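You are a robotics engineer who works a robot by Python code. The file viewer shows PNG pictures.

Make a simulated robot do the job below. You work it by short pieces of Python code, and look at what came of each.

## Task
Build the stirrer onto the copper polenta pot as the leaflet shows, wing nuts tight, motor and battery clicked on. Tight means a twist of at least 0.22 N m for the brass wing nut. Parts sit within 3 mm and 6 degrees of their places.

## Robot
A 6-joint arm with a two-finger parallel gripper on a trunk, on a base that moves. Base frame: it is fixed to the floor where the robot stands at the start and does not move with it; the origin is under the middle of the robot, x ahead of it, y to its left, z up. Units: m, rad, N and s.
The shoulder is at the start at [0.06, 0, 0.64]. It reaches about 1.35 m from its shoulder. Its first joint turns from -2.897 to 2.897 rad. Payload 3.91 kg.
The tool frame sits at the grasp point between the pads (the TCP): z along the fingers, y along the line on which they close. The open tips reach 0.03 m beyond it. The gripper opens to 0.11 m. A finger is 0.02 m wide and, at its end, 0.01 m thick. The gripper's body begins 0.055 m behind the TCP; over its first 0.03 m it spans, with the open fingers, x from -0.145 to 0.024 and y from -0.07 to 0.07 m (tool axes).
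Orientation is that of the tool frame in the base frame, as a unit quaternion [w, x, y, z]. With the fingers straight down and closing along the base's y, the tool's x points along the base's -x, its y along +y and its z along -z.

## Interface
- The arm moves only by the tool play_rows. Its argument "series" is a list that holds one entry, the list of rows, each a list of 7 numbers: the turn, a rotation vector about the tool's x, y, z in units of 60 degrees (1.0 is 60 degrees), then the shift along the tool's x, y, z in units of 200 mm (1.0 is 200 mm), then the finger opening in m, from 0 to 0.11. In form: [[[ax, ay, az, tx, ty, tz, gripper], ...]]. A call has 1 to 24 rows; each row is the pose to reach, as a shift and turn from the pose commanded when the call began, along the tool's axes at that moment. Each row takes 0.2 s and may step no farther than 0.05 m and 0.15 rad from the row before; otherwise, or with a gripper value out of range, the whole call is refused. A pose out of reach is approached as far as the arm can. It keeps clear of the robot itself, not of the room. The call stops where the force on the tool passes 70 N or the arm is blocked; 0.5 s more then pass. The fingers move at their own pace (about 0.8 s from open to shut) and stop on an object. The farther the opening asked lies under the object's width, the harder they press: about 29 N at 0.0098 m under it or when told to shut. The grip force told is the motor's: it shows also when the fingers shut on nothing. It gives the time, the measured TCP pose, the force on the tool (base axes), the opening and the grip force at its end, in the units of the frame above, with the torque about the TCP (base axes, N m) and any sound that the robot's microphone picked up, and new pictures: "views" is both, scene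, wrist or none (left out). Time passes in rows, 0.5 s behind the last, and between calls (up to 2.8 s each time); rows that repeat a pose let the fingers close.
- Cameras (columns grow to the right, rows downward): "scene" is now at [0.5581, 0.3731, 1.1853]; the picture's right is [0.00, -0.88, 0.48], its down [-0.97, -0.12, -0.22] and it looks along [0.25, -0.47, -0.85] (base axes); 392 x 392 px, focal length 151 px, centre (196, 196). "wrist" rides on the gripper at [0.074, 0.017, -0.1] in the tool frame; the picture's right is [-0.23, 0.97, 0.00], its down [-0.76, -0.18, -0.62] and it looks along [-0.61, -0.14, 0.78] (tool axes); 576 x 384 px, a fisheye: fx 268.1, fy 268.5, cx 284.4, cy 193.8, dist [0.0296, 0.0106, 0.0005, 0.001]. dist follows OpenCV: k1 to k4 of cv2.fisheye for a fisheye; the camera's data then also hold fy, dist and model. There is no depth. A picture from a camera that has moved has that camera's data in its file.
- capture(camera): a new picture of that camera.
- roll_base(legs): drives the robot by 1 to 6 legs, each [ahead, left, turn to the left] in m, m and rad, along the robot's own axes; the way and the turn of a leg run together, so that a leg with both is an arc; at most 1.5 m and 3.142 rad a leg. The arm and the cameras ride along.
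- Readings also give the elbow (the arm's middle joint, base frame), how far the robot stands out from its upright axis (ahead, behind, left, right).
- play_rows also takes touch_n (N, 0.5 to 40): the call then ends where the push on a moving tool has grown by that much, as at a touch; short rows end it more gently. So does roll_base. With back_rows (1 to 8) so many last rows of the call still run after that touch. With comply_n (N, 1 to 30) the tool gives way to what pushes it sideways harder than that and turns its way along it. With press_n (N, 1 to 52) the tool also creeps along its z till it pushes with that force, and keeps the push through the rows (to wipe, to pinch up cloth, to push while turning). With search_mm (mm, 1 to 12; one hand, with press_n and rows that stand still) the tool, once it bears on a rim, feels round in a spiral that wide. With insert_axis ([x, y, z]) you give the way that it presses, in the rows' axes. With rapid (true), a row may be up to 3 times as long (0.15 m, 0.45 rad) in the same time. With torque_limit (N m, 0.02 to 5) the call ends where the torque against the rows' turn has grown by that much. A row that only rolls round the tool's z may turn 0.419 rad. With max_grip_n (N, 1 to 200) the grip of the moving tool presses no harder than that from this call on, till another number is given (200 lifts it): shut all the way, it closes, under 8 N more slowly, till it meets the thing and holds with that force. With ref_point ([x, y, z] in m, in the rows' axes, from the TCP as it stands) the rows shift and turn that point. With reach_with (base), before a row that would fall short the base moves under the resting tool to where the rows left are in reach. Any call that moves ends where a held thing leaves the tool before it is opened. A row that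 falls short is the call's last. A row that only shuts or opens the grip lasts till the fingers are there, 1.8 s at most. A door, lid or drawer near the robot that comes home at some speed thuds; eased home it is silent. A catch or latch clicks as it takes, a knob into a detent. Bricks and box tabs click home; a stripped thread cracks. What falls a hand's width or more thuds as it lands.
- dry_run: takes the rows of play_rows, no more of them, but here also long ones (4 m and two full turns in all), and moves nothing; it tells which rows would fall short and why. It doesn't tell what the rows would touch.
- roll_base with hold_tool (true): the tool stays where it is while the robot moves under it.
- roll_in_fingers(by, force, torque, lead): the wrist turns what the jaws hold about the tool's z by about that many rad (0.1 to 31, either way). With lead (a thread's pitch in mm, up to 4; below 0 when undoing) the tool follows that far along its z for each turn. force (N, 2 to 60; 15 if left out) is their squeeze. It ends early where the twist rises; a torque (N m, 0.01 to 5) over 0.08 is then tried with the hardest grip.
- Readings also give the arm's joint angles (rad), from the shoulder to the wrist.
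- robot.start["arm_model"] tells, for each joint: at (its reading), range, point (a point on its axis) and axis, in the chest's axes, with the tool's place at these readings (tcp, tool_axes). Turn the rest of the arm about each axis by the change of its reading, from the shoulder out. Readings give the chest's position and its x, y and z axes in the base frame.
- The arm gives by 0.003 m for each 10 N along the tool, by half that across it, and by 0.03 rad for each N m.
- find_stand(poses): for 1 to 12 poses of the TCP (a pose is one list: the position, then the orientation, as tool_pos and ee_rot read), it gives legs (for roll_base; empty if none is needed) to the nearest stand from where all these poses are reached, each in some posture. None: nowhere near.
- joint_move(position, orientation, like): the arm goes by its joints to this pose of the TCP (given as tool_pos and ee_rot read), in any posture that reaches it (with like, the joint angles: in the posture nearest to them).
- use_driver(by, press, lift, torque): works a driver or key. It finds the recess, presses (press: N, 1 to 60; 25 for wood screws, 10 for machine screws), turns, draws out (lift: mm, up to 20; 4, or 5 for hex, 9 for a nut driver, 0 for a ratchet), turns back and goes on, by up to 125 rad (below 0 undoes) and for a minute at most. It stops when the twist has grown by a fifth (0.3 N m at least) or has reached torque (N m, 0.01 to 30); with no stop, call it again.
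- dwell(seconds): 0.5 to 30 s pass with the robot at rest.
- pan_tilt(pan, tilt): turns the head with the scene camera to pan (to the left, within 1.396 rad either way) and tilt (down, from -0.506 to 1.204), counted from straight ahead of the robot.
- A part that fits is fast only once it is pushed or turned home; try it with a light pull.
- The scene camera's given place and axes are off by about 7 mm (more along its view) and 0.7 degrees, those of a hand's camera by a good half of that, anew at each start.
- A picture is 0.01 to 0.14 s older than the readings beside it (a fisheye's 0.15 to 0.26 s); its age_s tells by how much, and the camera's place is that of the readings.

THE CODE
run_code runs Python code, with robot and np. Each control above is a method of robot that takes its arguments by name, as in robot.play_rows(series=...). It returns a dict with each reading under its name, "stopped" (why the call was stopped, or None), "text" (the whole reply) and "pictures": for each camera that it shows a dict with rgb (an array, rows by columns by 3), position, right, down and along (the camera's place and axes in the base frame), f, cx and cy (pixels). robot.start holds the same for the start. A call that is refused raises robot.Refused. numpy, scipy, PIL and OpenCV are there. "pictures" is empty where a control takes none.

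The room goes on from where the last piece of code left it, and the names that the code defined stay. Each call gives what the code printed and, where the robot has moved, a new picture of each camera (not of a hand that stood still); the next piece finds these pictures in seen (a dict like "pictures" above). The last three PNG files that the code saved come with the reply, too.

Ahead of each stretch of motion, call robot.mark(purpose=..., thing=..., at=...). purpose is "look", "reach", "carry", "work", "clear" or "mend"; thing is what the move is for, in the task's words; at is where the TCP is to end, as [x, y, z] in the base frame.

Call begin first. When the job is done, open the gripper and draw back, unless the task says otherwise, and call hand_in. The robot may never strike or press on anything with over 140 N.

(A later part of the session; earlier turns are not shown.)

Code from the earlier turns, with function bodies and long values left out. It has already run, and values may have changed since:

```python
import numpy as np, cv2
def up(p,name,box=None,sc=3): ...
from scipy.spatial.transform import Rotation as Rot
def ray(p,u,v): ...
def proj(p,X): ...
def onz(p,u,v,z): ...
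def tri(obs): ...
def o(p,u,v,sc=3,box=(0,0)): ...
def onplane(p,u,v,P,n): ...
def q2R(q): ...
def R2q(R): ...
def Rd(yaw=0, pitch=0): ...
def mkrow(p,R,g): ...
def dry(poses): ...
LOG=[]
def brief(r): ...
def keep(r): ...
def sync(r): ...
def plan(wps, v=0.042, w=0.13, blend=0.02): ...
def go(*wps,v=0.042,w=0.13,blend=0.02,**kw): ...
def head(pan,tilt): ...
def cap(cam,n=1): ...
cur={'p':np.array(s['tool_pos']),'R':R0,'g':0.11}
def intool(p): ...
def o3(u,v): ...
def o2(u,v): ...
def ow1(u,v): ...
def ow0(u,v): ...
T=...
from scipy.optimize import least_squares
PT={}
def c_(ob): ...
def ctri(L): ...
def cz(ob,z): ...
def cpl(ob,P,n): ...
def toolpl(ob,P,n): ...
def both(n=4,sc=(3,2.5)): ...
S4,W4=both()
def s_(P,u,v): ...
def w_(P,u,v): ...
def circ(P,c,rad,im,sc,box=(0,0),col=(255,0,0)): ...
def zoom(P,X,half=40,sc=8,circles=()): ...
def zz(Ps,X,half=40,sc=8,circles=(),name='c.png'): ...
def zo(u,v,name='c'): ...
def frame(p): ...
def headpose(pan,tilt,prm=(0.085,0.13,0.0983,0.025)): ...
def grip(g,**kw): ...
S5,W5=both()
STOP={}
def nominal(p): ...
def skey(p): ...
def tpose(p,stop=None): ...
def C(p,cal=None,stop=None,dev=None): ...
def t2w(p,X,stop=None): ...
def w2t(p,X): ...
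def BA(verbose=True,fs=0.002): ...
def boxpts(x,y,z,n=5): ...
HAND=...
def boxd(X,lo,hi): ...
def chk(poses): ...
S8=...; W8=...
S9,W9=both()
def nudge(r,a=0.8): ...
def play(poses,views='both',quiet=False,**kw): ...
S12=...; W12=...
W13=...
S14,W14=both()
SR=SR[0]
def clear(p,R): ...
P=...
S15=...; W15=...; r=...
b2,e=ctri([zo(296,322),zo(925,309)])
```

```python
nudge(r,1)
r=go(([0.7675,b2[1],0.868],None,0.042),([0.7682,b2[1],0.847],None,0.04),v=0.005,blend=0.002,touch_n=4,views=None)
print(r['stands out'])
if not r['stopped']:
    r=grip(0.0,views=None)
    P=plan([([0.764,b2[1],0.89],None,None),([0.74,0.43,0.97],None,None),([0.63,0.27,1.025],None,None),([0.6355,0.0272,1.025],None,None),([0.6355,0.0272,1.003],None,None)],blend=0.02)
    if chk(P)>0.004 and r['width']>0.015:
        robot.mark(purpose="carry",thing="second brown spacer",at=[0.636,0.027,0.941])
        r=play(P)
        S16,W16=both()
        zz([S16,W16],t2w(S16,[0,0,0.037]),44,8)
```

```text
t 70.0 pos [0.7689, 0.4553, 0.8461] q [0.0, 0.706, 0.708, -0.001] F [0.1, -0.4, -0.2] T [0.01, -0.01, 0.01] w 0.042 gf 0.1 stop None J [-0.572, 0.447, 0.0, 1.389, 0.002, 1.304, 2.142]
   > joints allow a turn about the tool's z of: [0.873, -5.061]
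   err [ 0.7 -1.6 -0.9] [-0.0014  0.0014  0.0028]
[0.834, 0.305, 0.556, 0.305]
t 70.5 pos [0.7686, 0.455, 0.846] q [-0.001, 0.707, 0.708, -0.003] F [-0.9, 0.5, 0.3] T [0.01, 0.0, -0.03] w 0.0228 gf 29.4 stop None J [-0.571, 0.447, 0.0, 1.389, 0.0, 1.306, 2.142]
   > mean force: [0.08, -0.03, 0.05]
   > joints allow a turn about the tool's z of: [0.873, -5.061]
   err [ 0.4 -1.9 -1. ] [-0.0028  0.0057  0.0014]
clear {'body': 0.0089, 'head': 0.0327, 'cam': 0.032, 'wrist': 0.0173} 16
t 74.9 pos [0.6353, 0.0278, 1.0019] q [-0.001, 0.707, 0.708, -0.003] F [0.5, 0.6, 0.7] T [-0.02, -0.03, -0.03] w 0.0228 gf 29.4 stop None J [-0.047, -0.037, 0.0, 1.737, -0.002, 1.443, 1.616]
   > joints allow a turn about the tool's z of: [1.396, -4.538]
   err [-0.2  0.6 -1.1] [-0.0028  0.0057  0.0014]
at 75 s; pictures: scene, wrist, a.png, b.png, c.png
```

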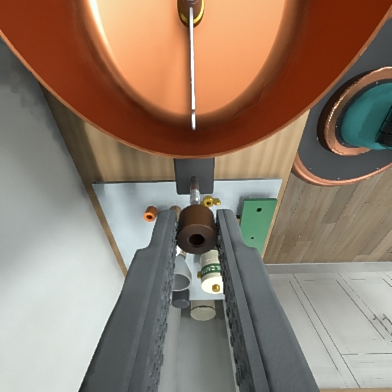

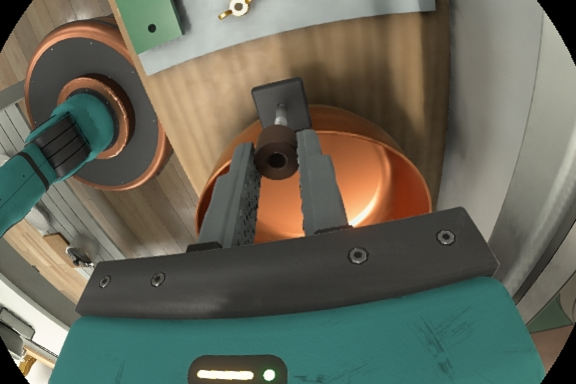

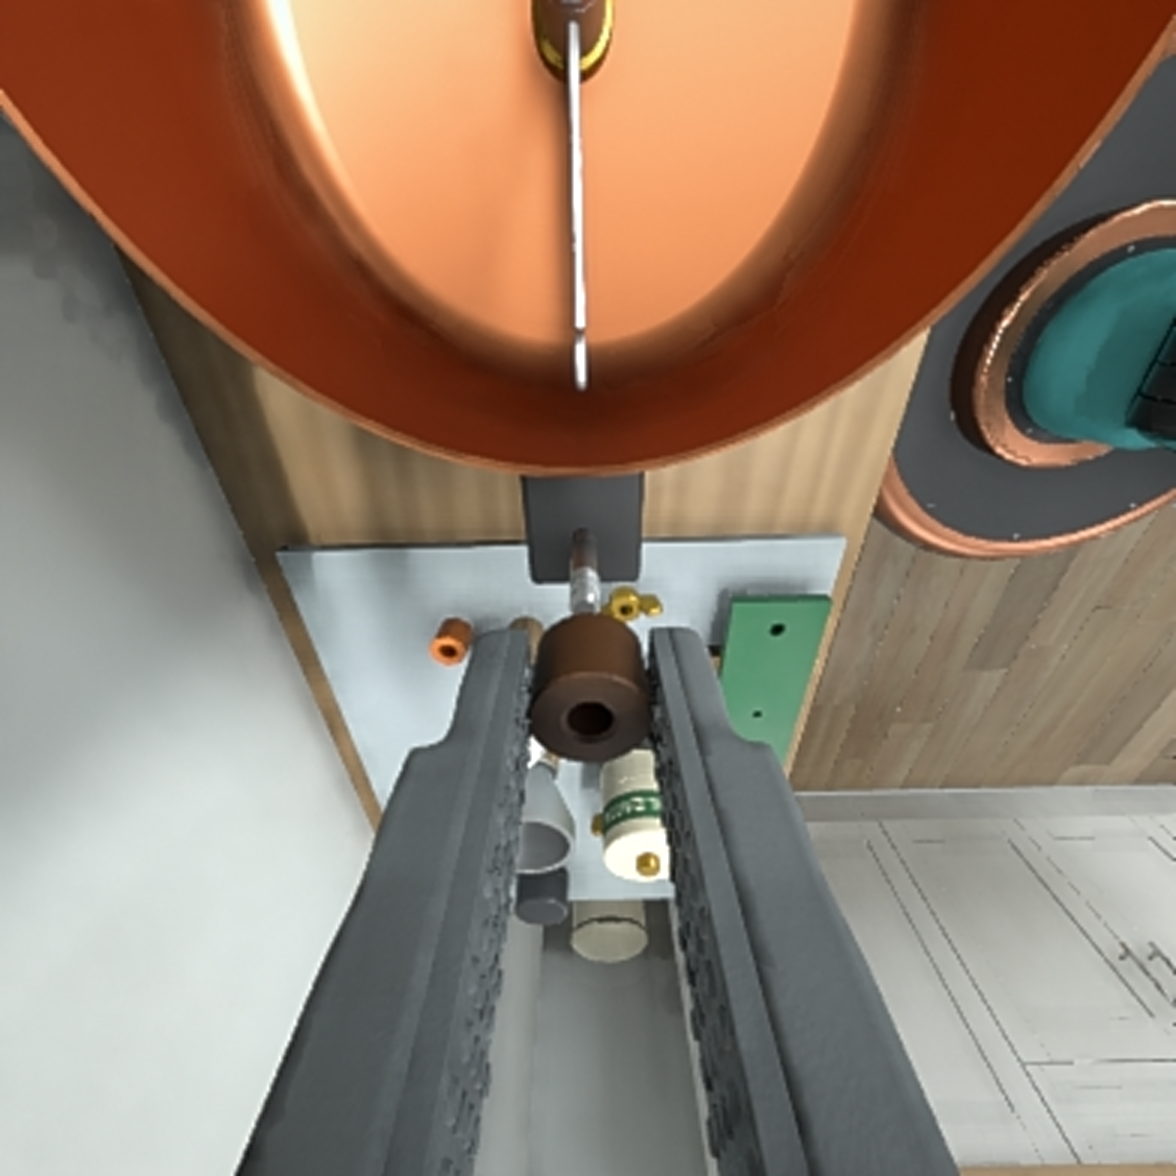

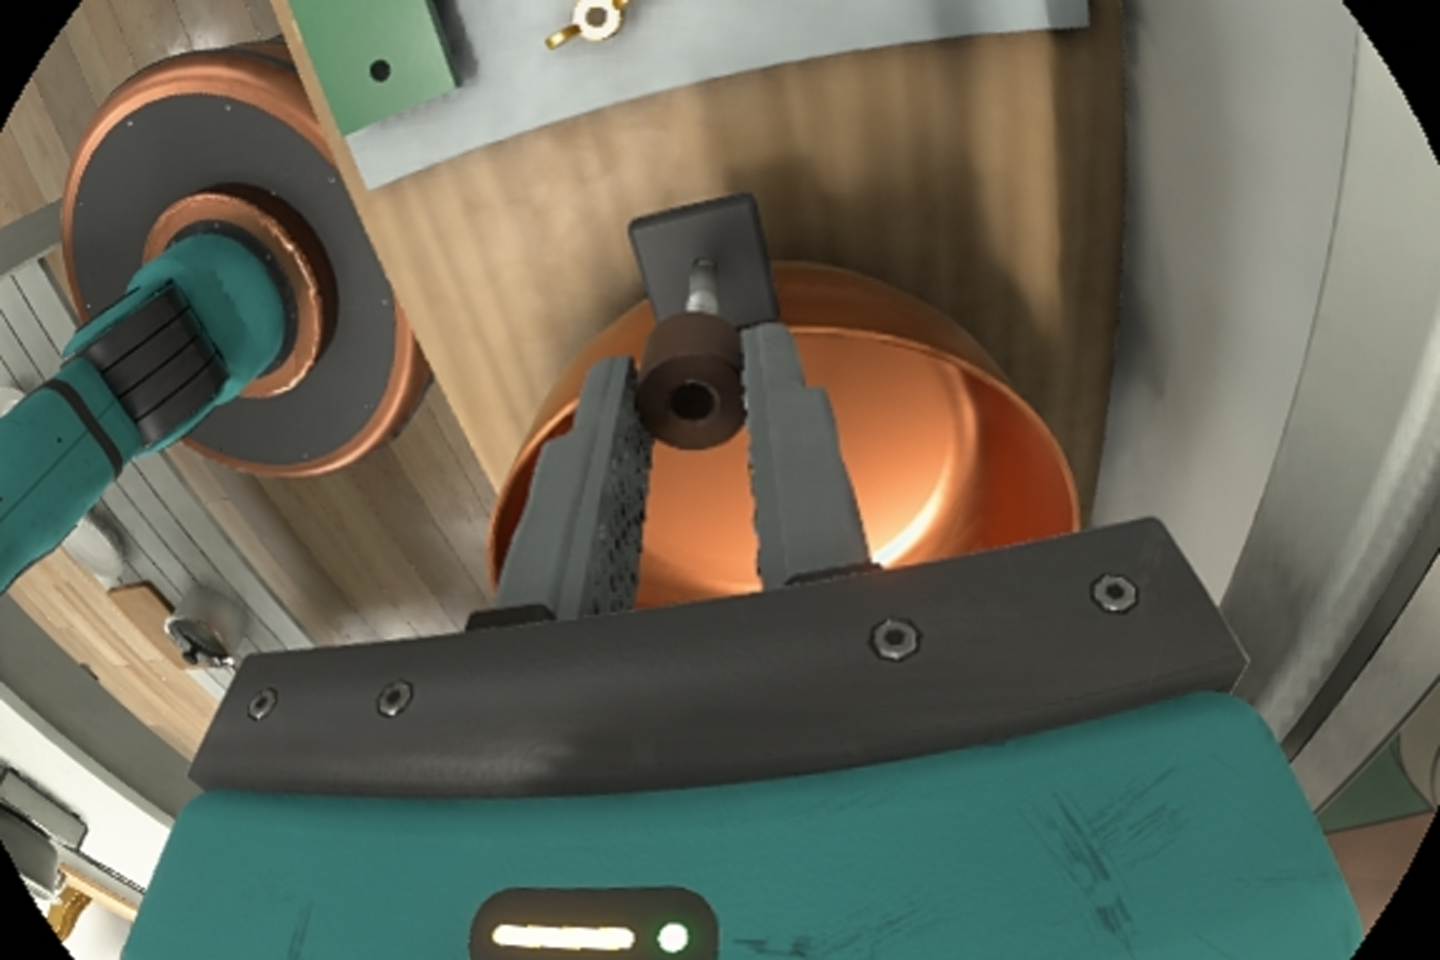

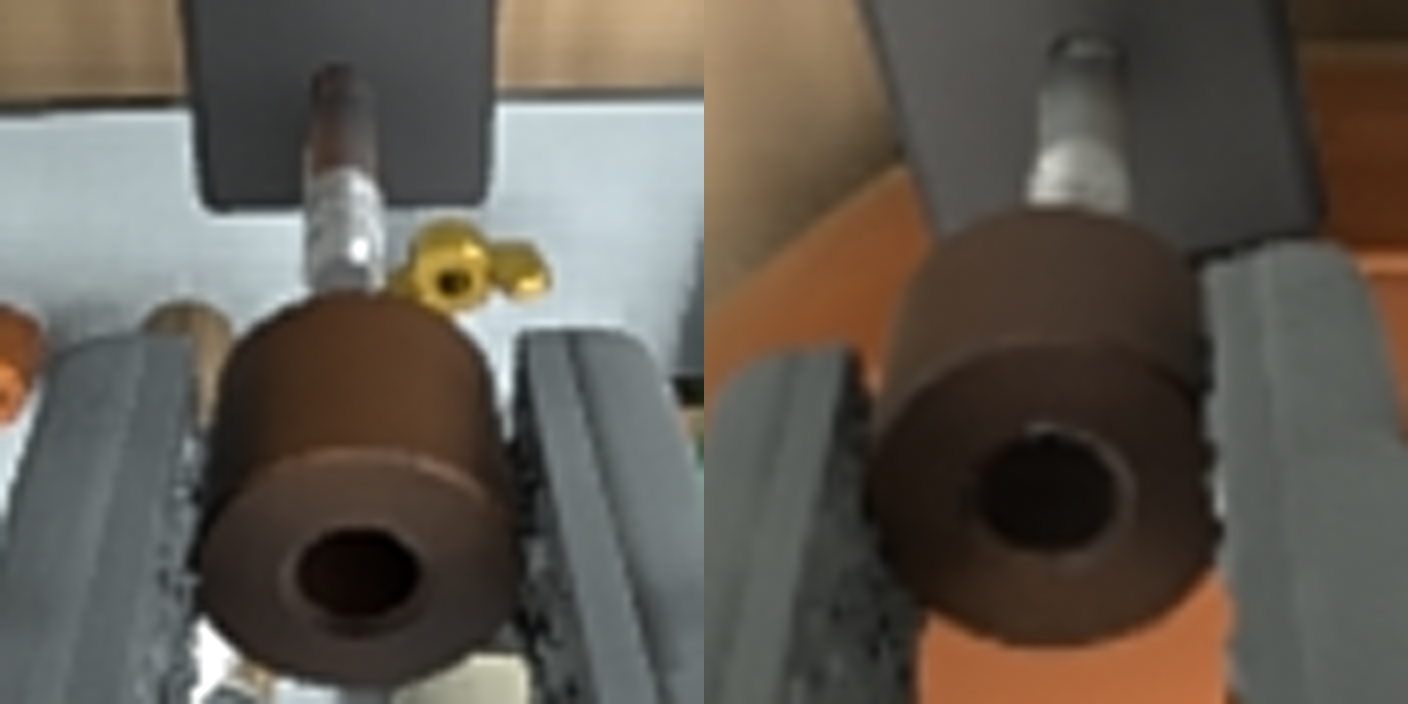

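```python
sb=ctri([zo(339,92),zo(1084,69)]);sh=ctri([zo(357,578),zo(1048,494)]);print(sb,sh,w2t(S16,sh[0]))
d=sb[0]-sh[0];print(d)
nudge(r,1)
if np.hypot(*d[:2])<0.005:
    p0=cur['p']+[d[0],d[1],0]
    r=go((p0+[0,0,-0.01],None,None),(p0+[0,0,-0.066],None,None),v=0.005,blend=0.001,touch_n=6)
    S17,W17=both()
```

```text
(array([0.6364, 0.0283, 0.907 ]), [0.4, 0.4]) (array([0.6354, 0.0302, 0.9871]), [0.0, 0.0]) [0.0024 0.0002 0.0148]
[ 0.001  -0.0018 -0.0801]
t 76.7 pos [0.6371, 0.0236, 0.9843] q [-0.001, 0.707, 0.708, -0.003] F [-0.2, -0.5, -0.4] T [-0.03, -0.04, -0.01] w 0.0228 gf 29.1 stop stopped in row 7: the force on the tool changed by as much as was asked; the commanded pose now lies on the row's line, as far along as the tool got J [-0.042, -0.033, 0.0, 1.766, 0.0, 1.41, 1.613]
   > joints allow a turn about the tool's z of: [1.396, -4.538]
   > stopped in row 7: the force on the tool changed by as much as was asked; the commanded pose now lies on the row's line, as far along as the tool got
   err [0. 0. 0.] [-0.0028  0.0057  0.0014]
at 77 s; pictures: scene, wrist, a.png, b.png
```

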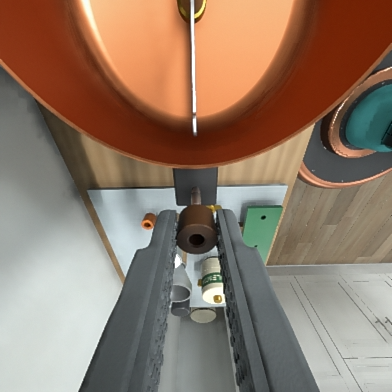

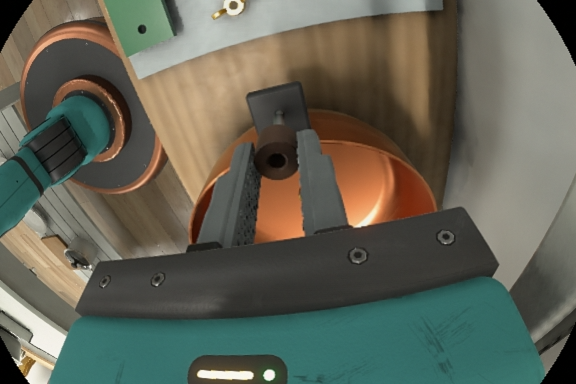

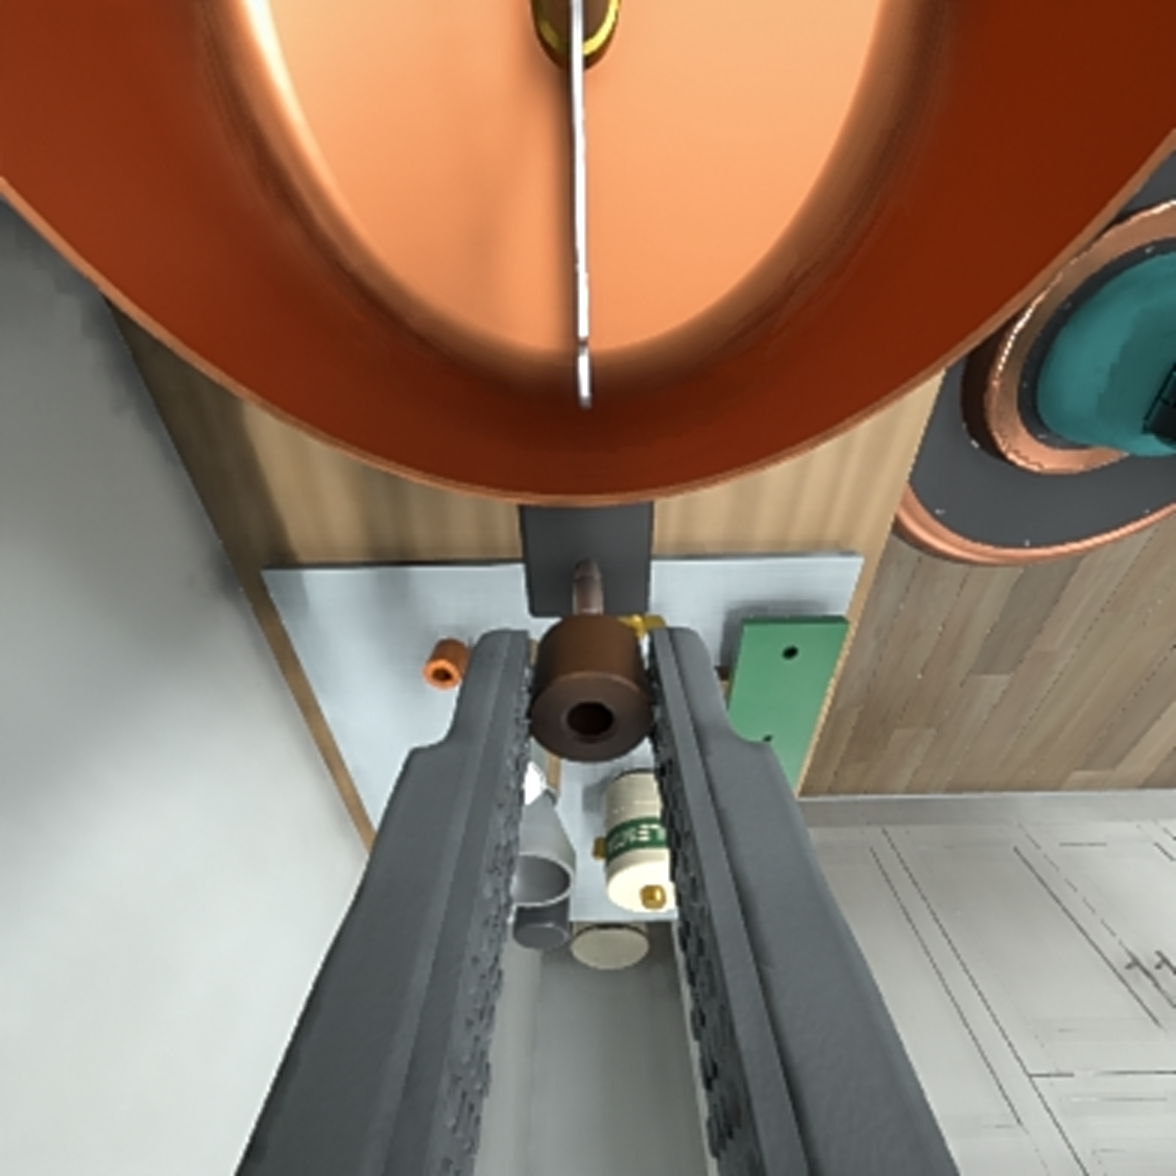

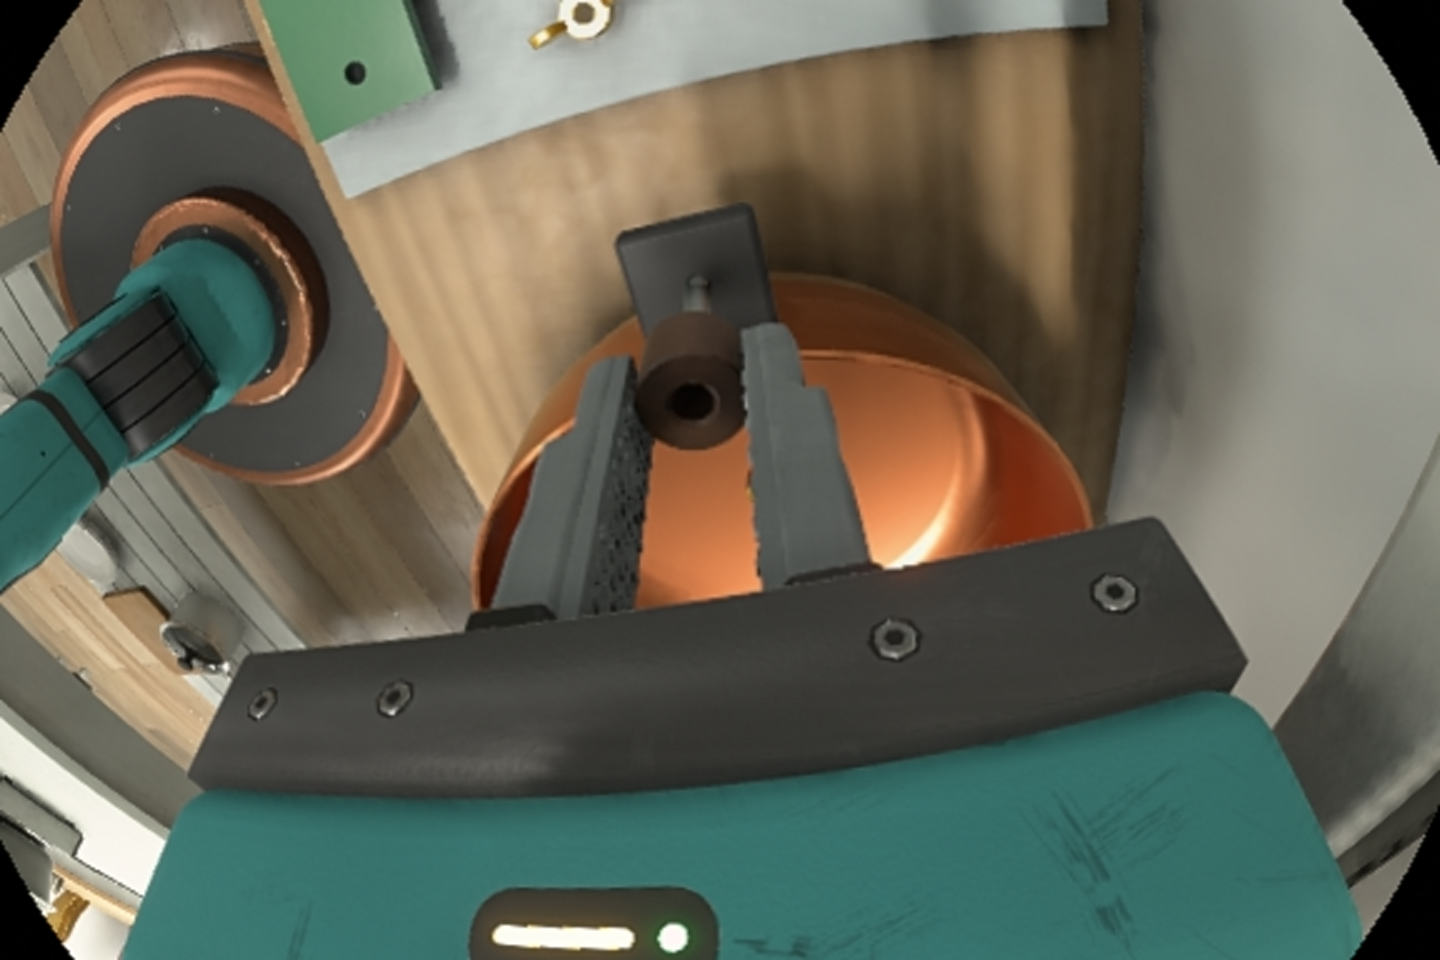

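```python
h=t2w(S17,[0.0024,0.0002,0.0148])
zz([S17,W17],t2w(S17,[0,0,0.05]),36,9,[([0.6364,0.0283,0.907],0.0042),(h-[0,0,0.019],0.0115)]);print(h)
print(ctri([s_(S17,790,652),w_(W17,355,73)]),ctri([s_(S16,778,629),w_(W16,380,70)]))
for p in (S16,W16,S17,W17): print(p['position']-(p['tp']+q2R(p['tq']).apply(nominal(p)[0])))
```

```text
[0.6372 0.026  0.9695]
(array([0.5254, 0.1195, 0.8336]), [0.1, 0.1]) (array([0.5236, 0.1223, 0.8311]), [0.3, 0.3])
[-0.0001 -0.0008 -0.0003]
[-0.0003 -0.0009  0.0007]
[-0.0009  0.0007 -0.0006]
[-0.0008  0.0003  0.0008]
at 77 s; pictures: c.png
```

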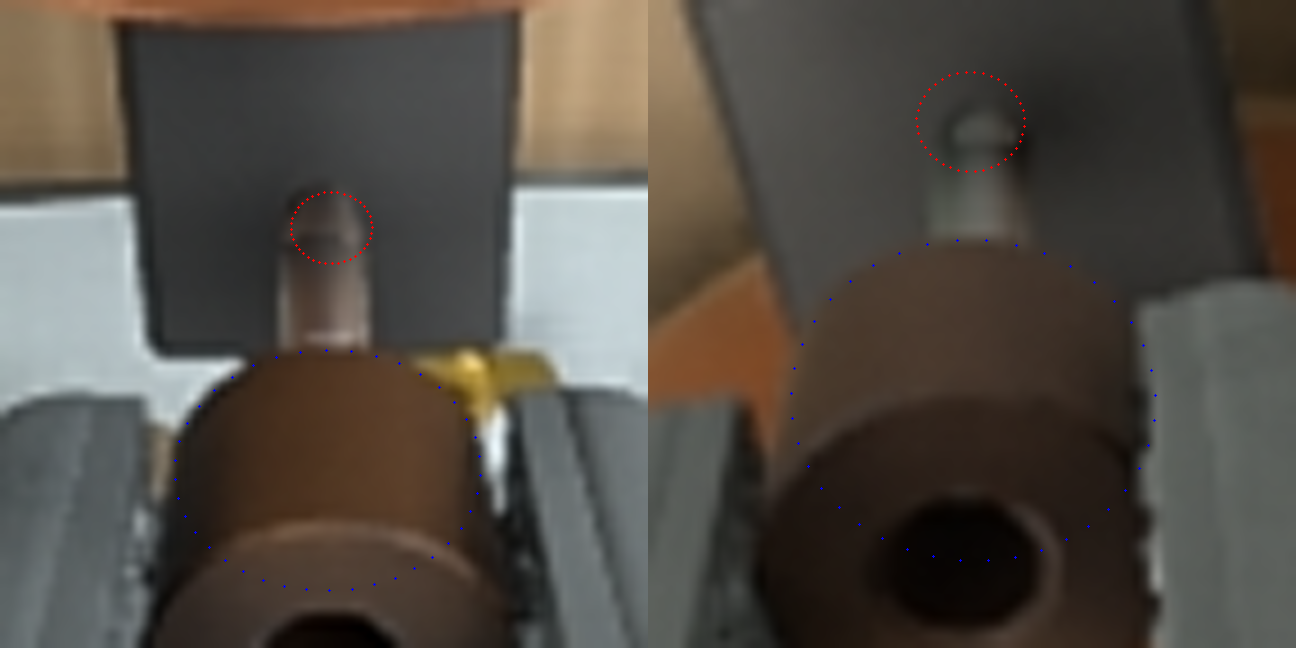

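```python
r=play([(cur['p'],cur['R'],0.0)]*6,press_n=6,search_mm=2.5)
S17,W17=both()
```

```text
t 100.1 pos [0.6365, 0.0287, 0.9417] q [0.002, 0.713, 0.702, 0.0] F [-0.3, -0.2, 4.9] T [0.01, 0.02, 0.0] w 0.0219 gf 29.1 stop None J [-0.049, -0.024, 0.0, 1.836, 0.0, 1.326, 1.635]
   > mean force: [-0.31, 0.78, 4.0]
   > joints allow a turn about the tool's z of: [1.396, -4.538]
   > the tool went since the first touch: [0.0003, 0.0032, -0.0004]
   err [0. 0. 0.] [-0.0028 -0.0028 -0.0155]
at 100 s; pictures: scene, wrist, a.png, b.png
```

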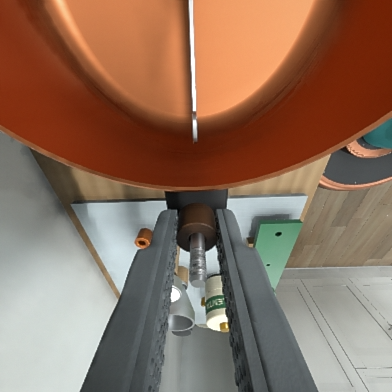

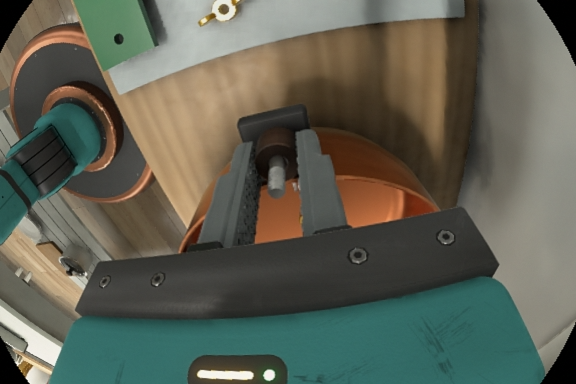

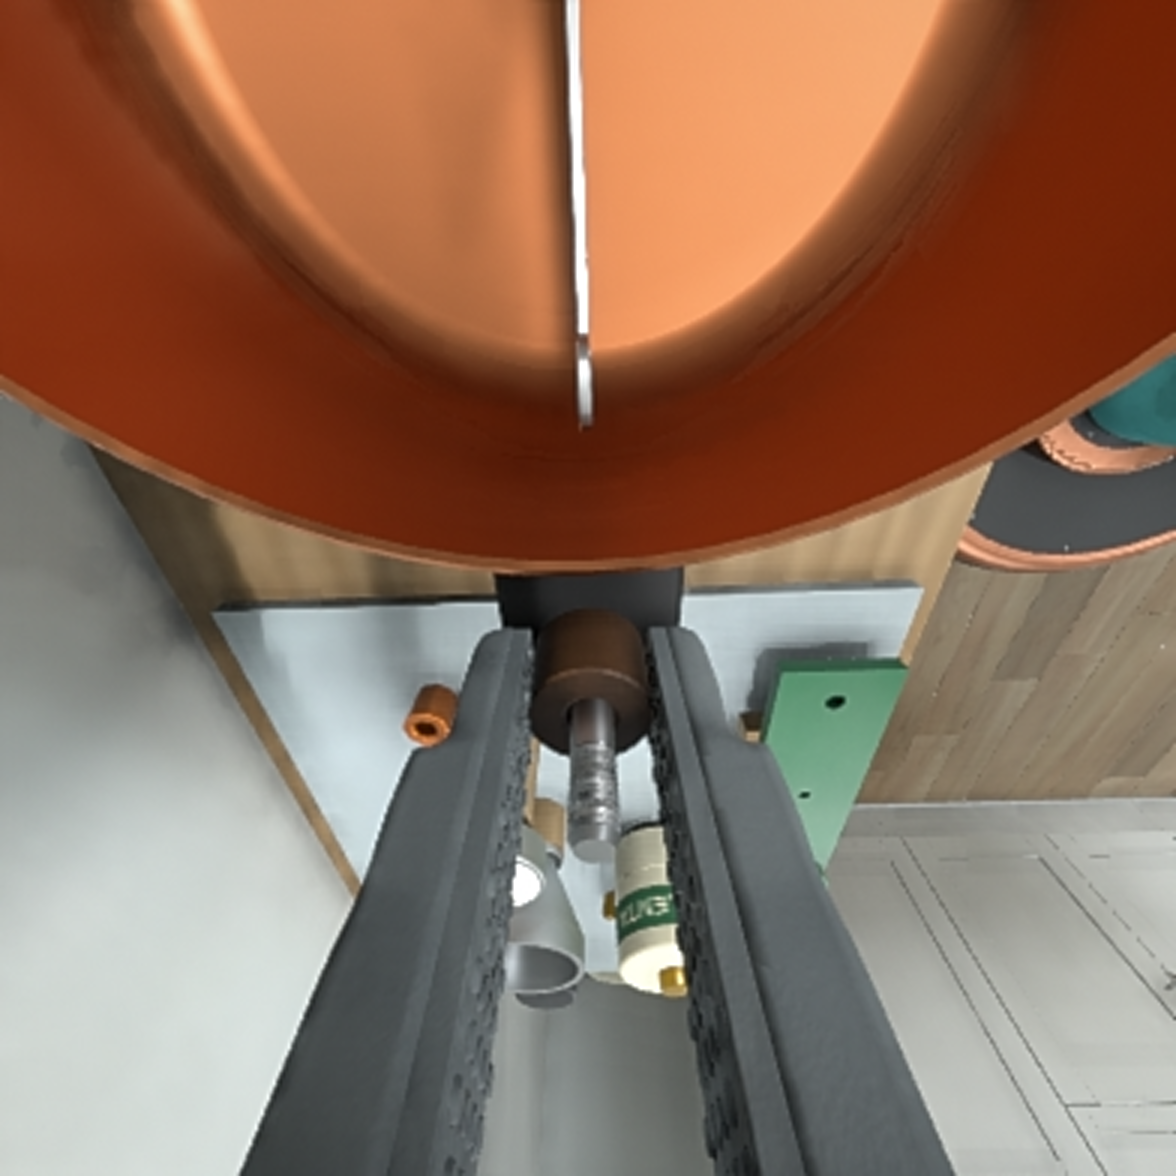

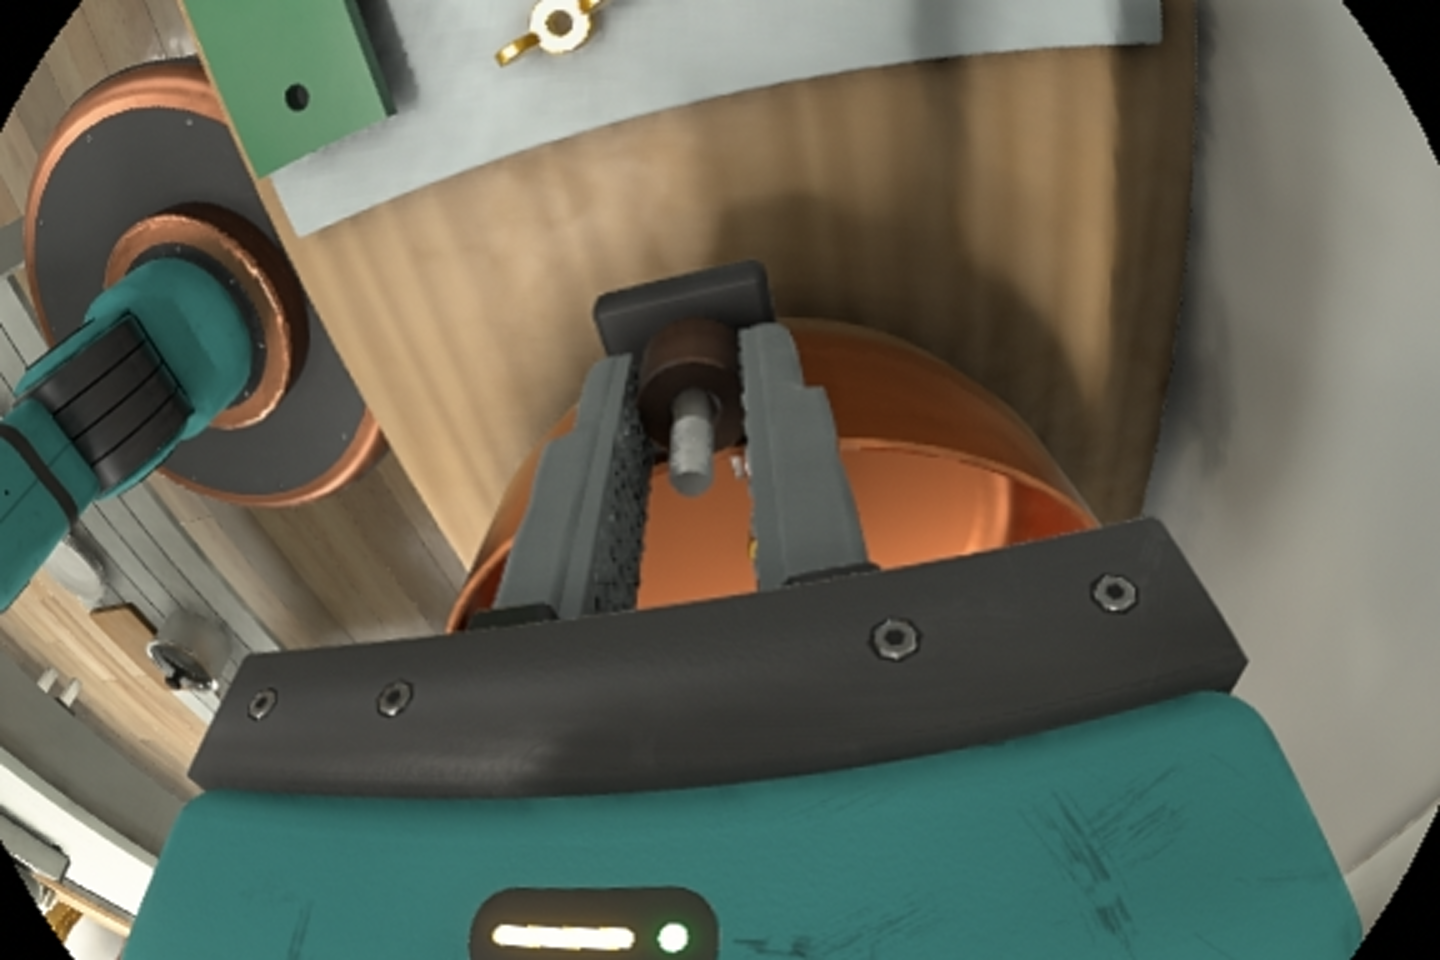

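```python
def reg(obs,verbose=True):
    # correct a stop's pose from known landmarks
    p=obs[0][1][0];k=skey(p)
    def f(x):
        st={k:x};return np.r_[np.ravel([proj(C(ob[0],None,st),PT[n] if isinstance(n,str) else n)-ob[1:] for n,ob in obs])/0.4,x/[.001,.001,.001,.0015,.0015,.0015]]
    so=least_squares(f,np.zeros(6),x_scale=.001);STOP[k]=so.x
    if verbose:print('reg',so.x,np.round(so.fun[:-6]*.4,1))
ob=[('holeR',s_(S17,835,702)),('holeR',w_(W17,297,97)),('holeS',s_(S17,805,795)),('orange',s_(S17,426,729)),('wing2',w_(W17,560,23)),('matBR',w_(W17,1161,43)),('matBR',s_(S17,212,613))]
for n,x in ob:T[n].append(x)
T['studL']+=[s_(S17,594,851),w_(W17,690,482)]
BA()
print('finger',[toolpl(s_(S17,*uv),[-0.009,0,0],[1,0,0]) for uv in [(648,628),(697,636),(742,735),(767,745),(860,930),(950,1176)]])
print('finger w',[toolpl(w_(W17,*uv),[0.009,0,0],[1,0,0]) for uv in [(742,330),(795,333),(804,385),(826,389),(843,470),(866,563)]])
print('bridge edges',[cz(s_(S4,*uv),0.834) for uv in [(750,141),(752,600),(1027,69),(910,620)]],[cz(w_(W12,*uv),0.834) for uv in [(165,209),(70,277),(380,575),(280,600)]])
m=PT['motor'];hc=PT['holeC']
zz([W4,W9,S8],[0.56,0.27,0.85],60,4,[([m[0],m[1],0.877],0.024),([m[0],m[1],0.816],0.024),([hc[0],hc[1],0.842],0.028)])
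zz([S5],[0.55,0.27,0.835],70,7,[([m[0],m[1],0.877],0.024),([m[0],m[1],0.816],0.024),([hc[0],hc[1],0.842],0.028)],name='d.png')
```

```text
tool washer [0.0013 0.0001 0.0234] [0.2 0.2]
studL [0.6361 0.0289 0.9509] [0.4 0.5 1. ] [0.6 0.3 1.2 1.3 0.5 0.4]
studR [ 0.6394 -0.2782  0.9495] [0.4 0.4 1.1] [0.2 0.3 0.5 0.2 0.2 0.2 0.1]
pin [ 0.6379 -0.1253  0.8406] [0.4 0.4 1. ] [0.1 0.3 0.3 0.5 0.2 0.2 0.1 0.1]
shelfR [ 0.7158 -0.3443  1.0669] [1.6 1.8 1.6] [0.7 0.2 0.1 1.6]
shelfL [0.7073 0.118  1.0717] [0.6 0.7 1.1] [0.1 0.2 0.2]
paddletop [0.7631 0.2762 0.9555] [0.4 0.4 1. ] [0.6 0.3 0.3 0.7 0.4]
thermo [0.675  0.1361 0.9024] [0.3 0.3 1. ] [0.2 0.2 0.3 0.1 0.2 0.3 0.6]
orange [0.7195 0.1345 0.8321] [0.3 0.4 1. ] [0.4 0.1 0.3 0.1 0.1 0.2 0.5 0.8 0.1 0.6 0.7 0.4]
washer [0.6066 0.1925 0.8204] [0.4 0.4 1.1] [0.2 0.1 0.2 0.2 0.2]
matBR [0.8148 0.0779 0.8109] [0.5 0.5 1.1] [0.4 0.9 0.5 0.1 0.8 0.7 0.3 0.2 4.6 0.5]
holeS [0.5248 0.1898 0.833 ] [0.4 0.3 1. ] [0.1 0.1 0.2 0.3 0.1 0.2 0.1 0.3 0.4 0.6 0.1 1. ]
holeC [0.5239 0.2734 0.8332] [0.4 0.4 1. ] [0.1 0.3 0.3 0.2 0.1 0.2 0.2]
cone [ 0.7874 -0.433   0.8586] [2.8 2.4 3.1] [0.  0.2 0.2]
motor [0.5981 0.2673 0.8885] [0.4 0.3 1. ] [0.6 0.2 0.8 0.1 0.3 0.4 0.7]
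holeR [0.5255 0.121  0.833 ] [0.4 0.4 1.1] [0.3 0.7 0.  0.2 0.2 0.2 0.9 2.1]
holeL [0.5225 0.4262 0.8334] [0.5 0.5 1. ] [0.3 0.1 0.2 0.4 0.3 0.3 0.2]
holeBig [0.523  0.3571 0.833 ] [0.5 0.4 1. ] [0.3 0.1 0.3 0.4 0.5 0.5 0.2]
brown1 [0.6831 0.3641 0.8309] [0.4 0.4 1. ] [0.2 0.2 0.2 2.  0.3 0.9 0.3 0.3]
brown2 [0.7701 0.4574 0.8307] [0.6 0.7 1.2] [0.2 0.2 0.4 0.3 0.1]
wing1 [0.616  0.3276 0.8241] [0.5 0.4 1.1] [0.  0.4 0.2 0.5 0.4 0.6 0. ]
wing2 [0.6135 0.1117 0.8229] [0.4 0.4 1.3] [0.4 0.6 0.  0.4]
brC [0.5532 0.1029 0.8321] [0.4 0.4 1.1] [0.3 0.6 0.3 0.8 0.1 1. ]
pinbase [ 0.6382 -0.1251  0.8051] [0.5 0.5 1.2] [0.1 0.1]
scene [-0.0001  0.0004 -0.014   0.0048 -0.0041  0.01   -0.0032] [0.0002 0.0005 0.0008 0.0015 0.0015 0.0012 0.0017]
wrist [ 0.0036  0.0015  0.0018 -0.0034  0.0011 -0.0017 -0.0016] [0.0002 0.0006 0.0008 0.0014 0.0012 0.0013 0.0012]
finger [0.0095 0.0288 0.001 ] [0.2 0.6 0.3 0.2 0.7 0.7 0.4 1.1 0.5 0.3 0.2 0.4 0.5 0.3 0.1 0.7] cost 152.0952718072443
finger [array([-0.0091, -0.0117,  0.0294]), array([-0.009 , -0.021 ,  0.0266]), array([-0.009 , -0.0226,  0.0019]), array([-0.009 , -0.0257, -0.    ]), array([-0.0089, -0.0272, -0.0234]), array([-0.0089, -0.0258, -0.0388])]
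finger w [array([0.0089, 0.0123, 0.0301]), array([0.0089, 0.0232, 0.0239]), array([0.009 , 0.0226, 0.0028]), array([0.009 , 0.0262, 0.0001]), array([ 0.009 ,  0.0255, -0.0231]), array([ 0.0091,  0.0256, -0.0423])]
bridge edges [array([0.554 , 0.1032, 0.834 ]), array([0.5534, 0.2217, 0.834 ]), array([0.4986, 0.1024, 0.834 ]), array([0.4976, 0.2409, 0.834 ])] [array([0.5514, 0.4452, 0.834 ]), array([0.4973, 0.4441, 0.834 ]), array([0.5483, 0.3018, 0.834 ]), array([0.4901, 0.2968, 0.834 ])]
at 100 s; pictures: c.png, d.png
```

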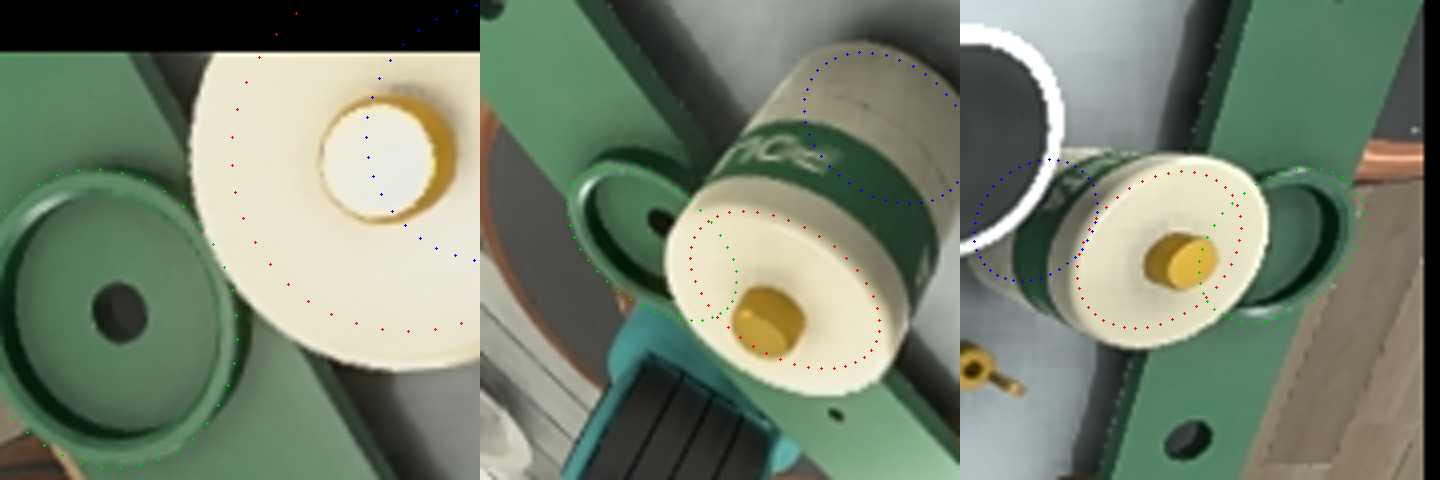

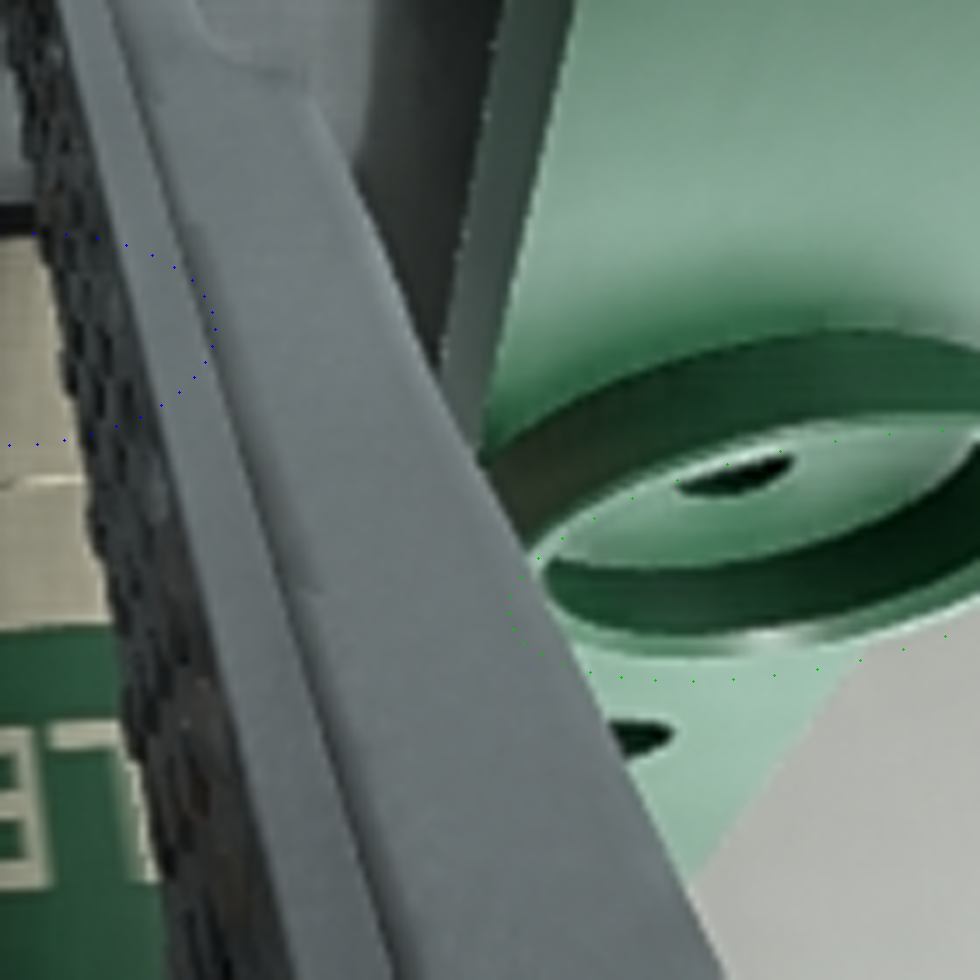

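```python
for k in T: T[k]=[x for x in T[k] if x[0] is not S17 and x[0] is not W17]
T['brown1']=[x for x in T['brown1'] if x[0] is not W8]
BA(verbose=False)
STOP.pop(skey(S17),None)
reg(ob)
reg([x for x in ob if x[0]!='matBR'])
print(ctri([s_(S17,594,851),w_(W17,690,482)]),PT['studL'],PT['pin'],PT['studR'])
zz([S17,W17],PT['holeR'],40,7,[(PT['holeR'],0.005)])
zz([S17,W17],PT['matBR'],40,7,[(PT['matBR'],0.002)],name='d.png')
```

```text
tool washer [0.0014 0.0001 0.0231] [0.3 0.3]
scene [-0.0001  0.0007 -0.0144  0.0059 -0.0034  0.0104 -0.0017] [0.0002 0.0005 0.0008 0.0016 0.0016 0.0013 0.0016]
wrist [ 0.0037  0.0013  0.0015 -0.0052  0.0007 -0.0011 -0.0015] [0.0002 0.0006 0.0008 0.0014 0.0012 0.0014 0.0012]
finger [0.0095 0.0285 0.001 ] [0.2 0.6 0.3 0.2 0.6 0.7 0.3 1.1 0.6 0.3 0.1 0.5 0.4 0.3 0.1 0.7] cost 94.19100361485454
reg [0.0002 0.0001 0.0007 0.0006 0.0006 0.0081] [-1.   0.3 -0.1  2.2 -1.4  0.1 -0.9 -0.5 -1.1  0.7 -0.3 -3.1 -1.1 -0.8]
reg [-0.0006 -0.001   0.0013 -0.0002 -0.0002  0.0007] [-1.2  0.3  0.   1.7 -1.3 -0.  -0.5  0.1 -1.2 -0.6]
(array([0.6358, 0.0292, 0.9526]), [0.2, 0.2]) [0.6356 0.0271 0.9505] [ 0.6379 -0.1253  0.8409] [ 0.6393 -0.2781  0.9495]
at 100 s; pictures: c.png, d.png
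```

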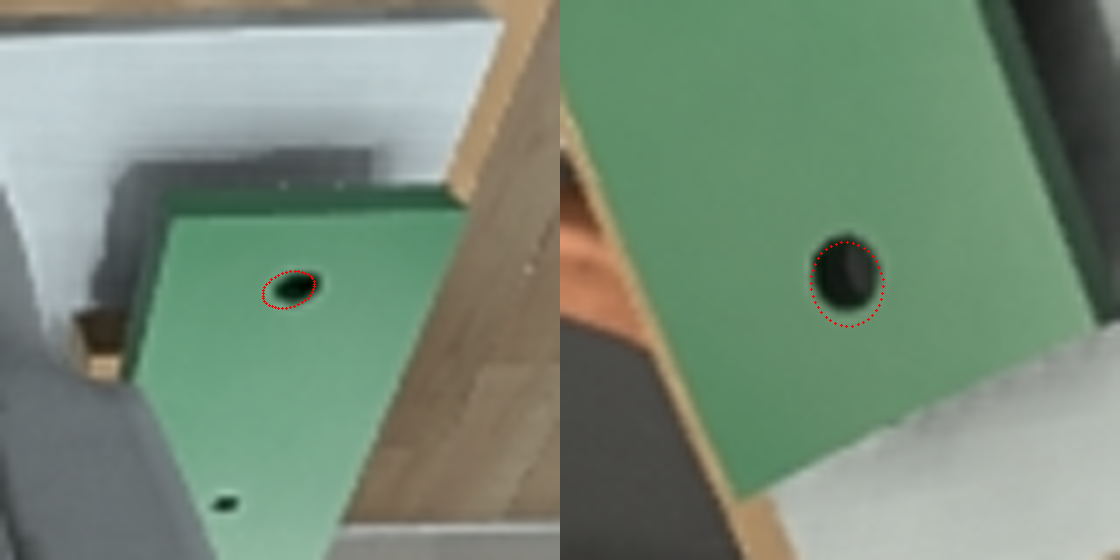

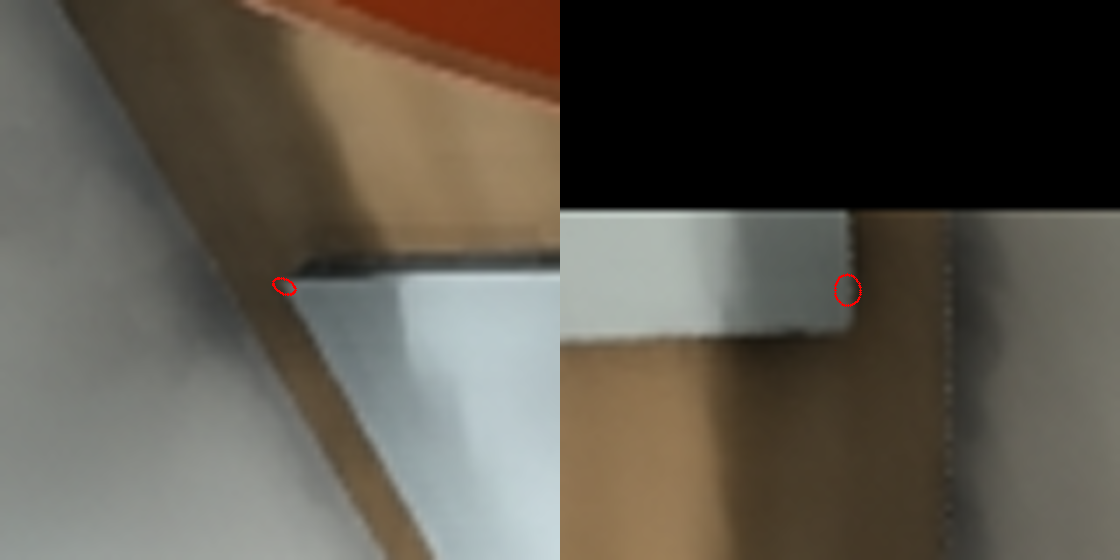

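```python
robot.mark(purpose="clear",thing="second brown spacer",at=[0.635,0.028,1.0])
r=grip(0.036,views=None)
e=(q2R(r['ee_rot'])*cur['R'].inv()).as_rotvec()
if abs(e[2])>0.008: cur['R']=Rot.from_rotvec([0,0,e[2]*0.8])*cur['R']
P=plan([([0.635,0.028,1.005],None,None),([0.53,0.28,0.985],Rd(-89.47),0.064),([0.5237,0.2965,0.925],None,None),([0.5237,0.2965,0.91],None,None)],blend=0.02)
if chk(P)>0.007:
    robot.mark(purpose="reach",thing="green bridge",at=[0.5237,0.2965,0.851])
    r=play(P)
    S18,W18=both()
```

```text
t 101.2 pos [0.6366, 0.0288, 0.9414] q [0.002, 0.713, 0.701, 0.0] F [0.8, 0.1, -0.1] T [0.0, -0.04, 0.01] w 0.0362 gf 0.0 stop None J [-0.049, -0.024, 0.0, 1.836, -0.002, 1.326, 1.637]
   > mean force: [0.14, -0.27, 0.08]
   > joints allow a turn about the tool's z of: [1.396, -4.538]
   err [ 0.1  0.1 -0.3] [-0.0028 -0.0028 -0.017 ]
clear {'body': 0.013, 'head': 0.0383, 'cam': 0.0352, 'wrist': 0.0257} 12
t 104.9 pos [0.5205, 0.294, 0.9075] q [0.002, 0.7, 0.715, -0.001] F [-0.2, 0.1, -0.1] T [-0.01, -0.01, 0.02] w 0.0633 gf 0.0 stop None J [-0.571, -0.065, 0.0, 1.939, -0.005, 1.264, 2.121]
   > joints allow a turn about the tool's z of: [0.873, -5.061]
   err [-3.2 -2.5 -2.5] [-0.0042 -0.0014  0.012 ]
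at 105 s; pictures: scene, wrist, a.png, b.png
```

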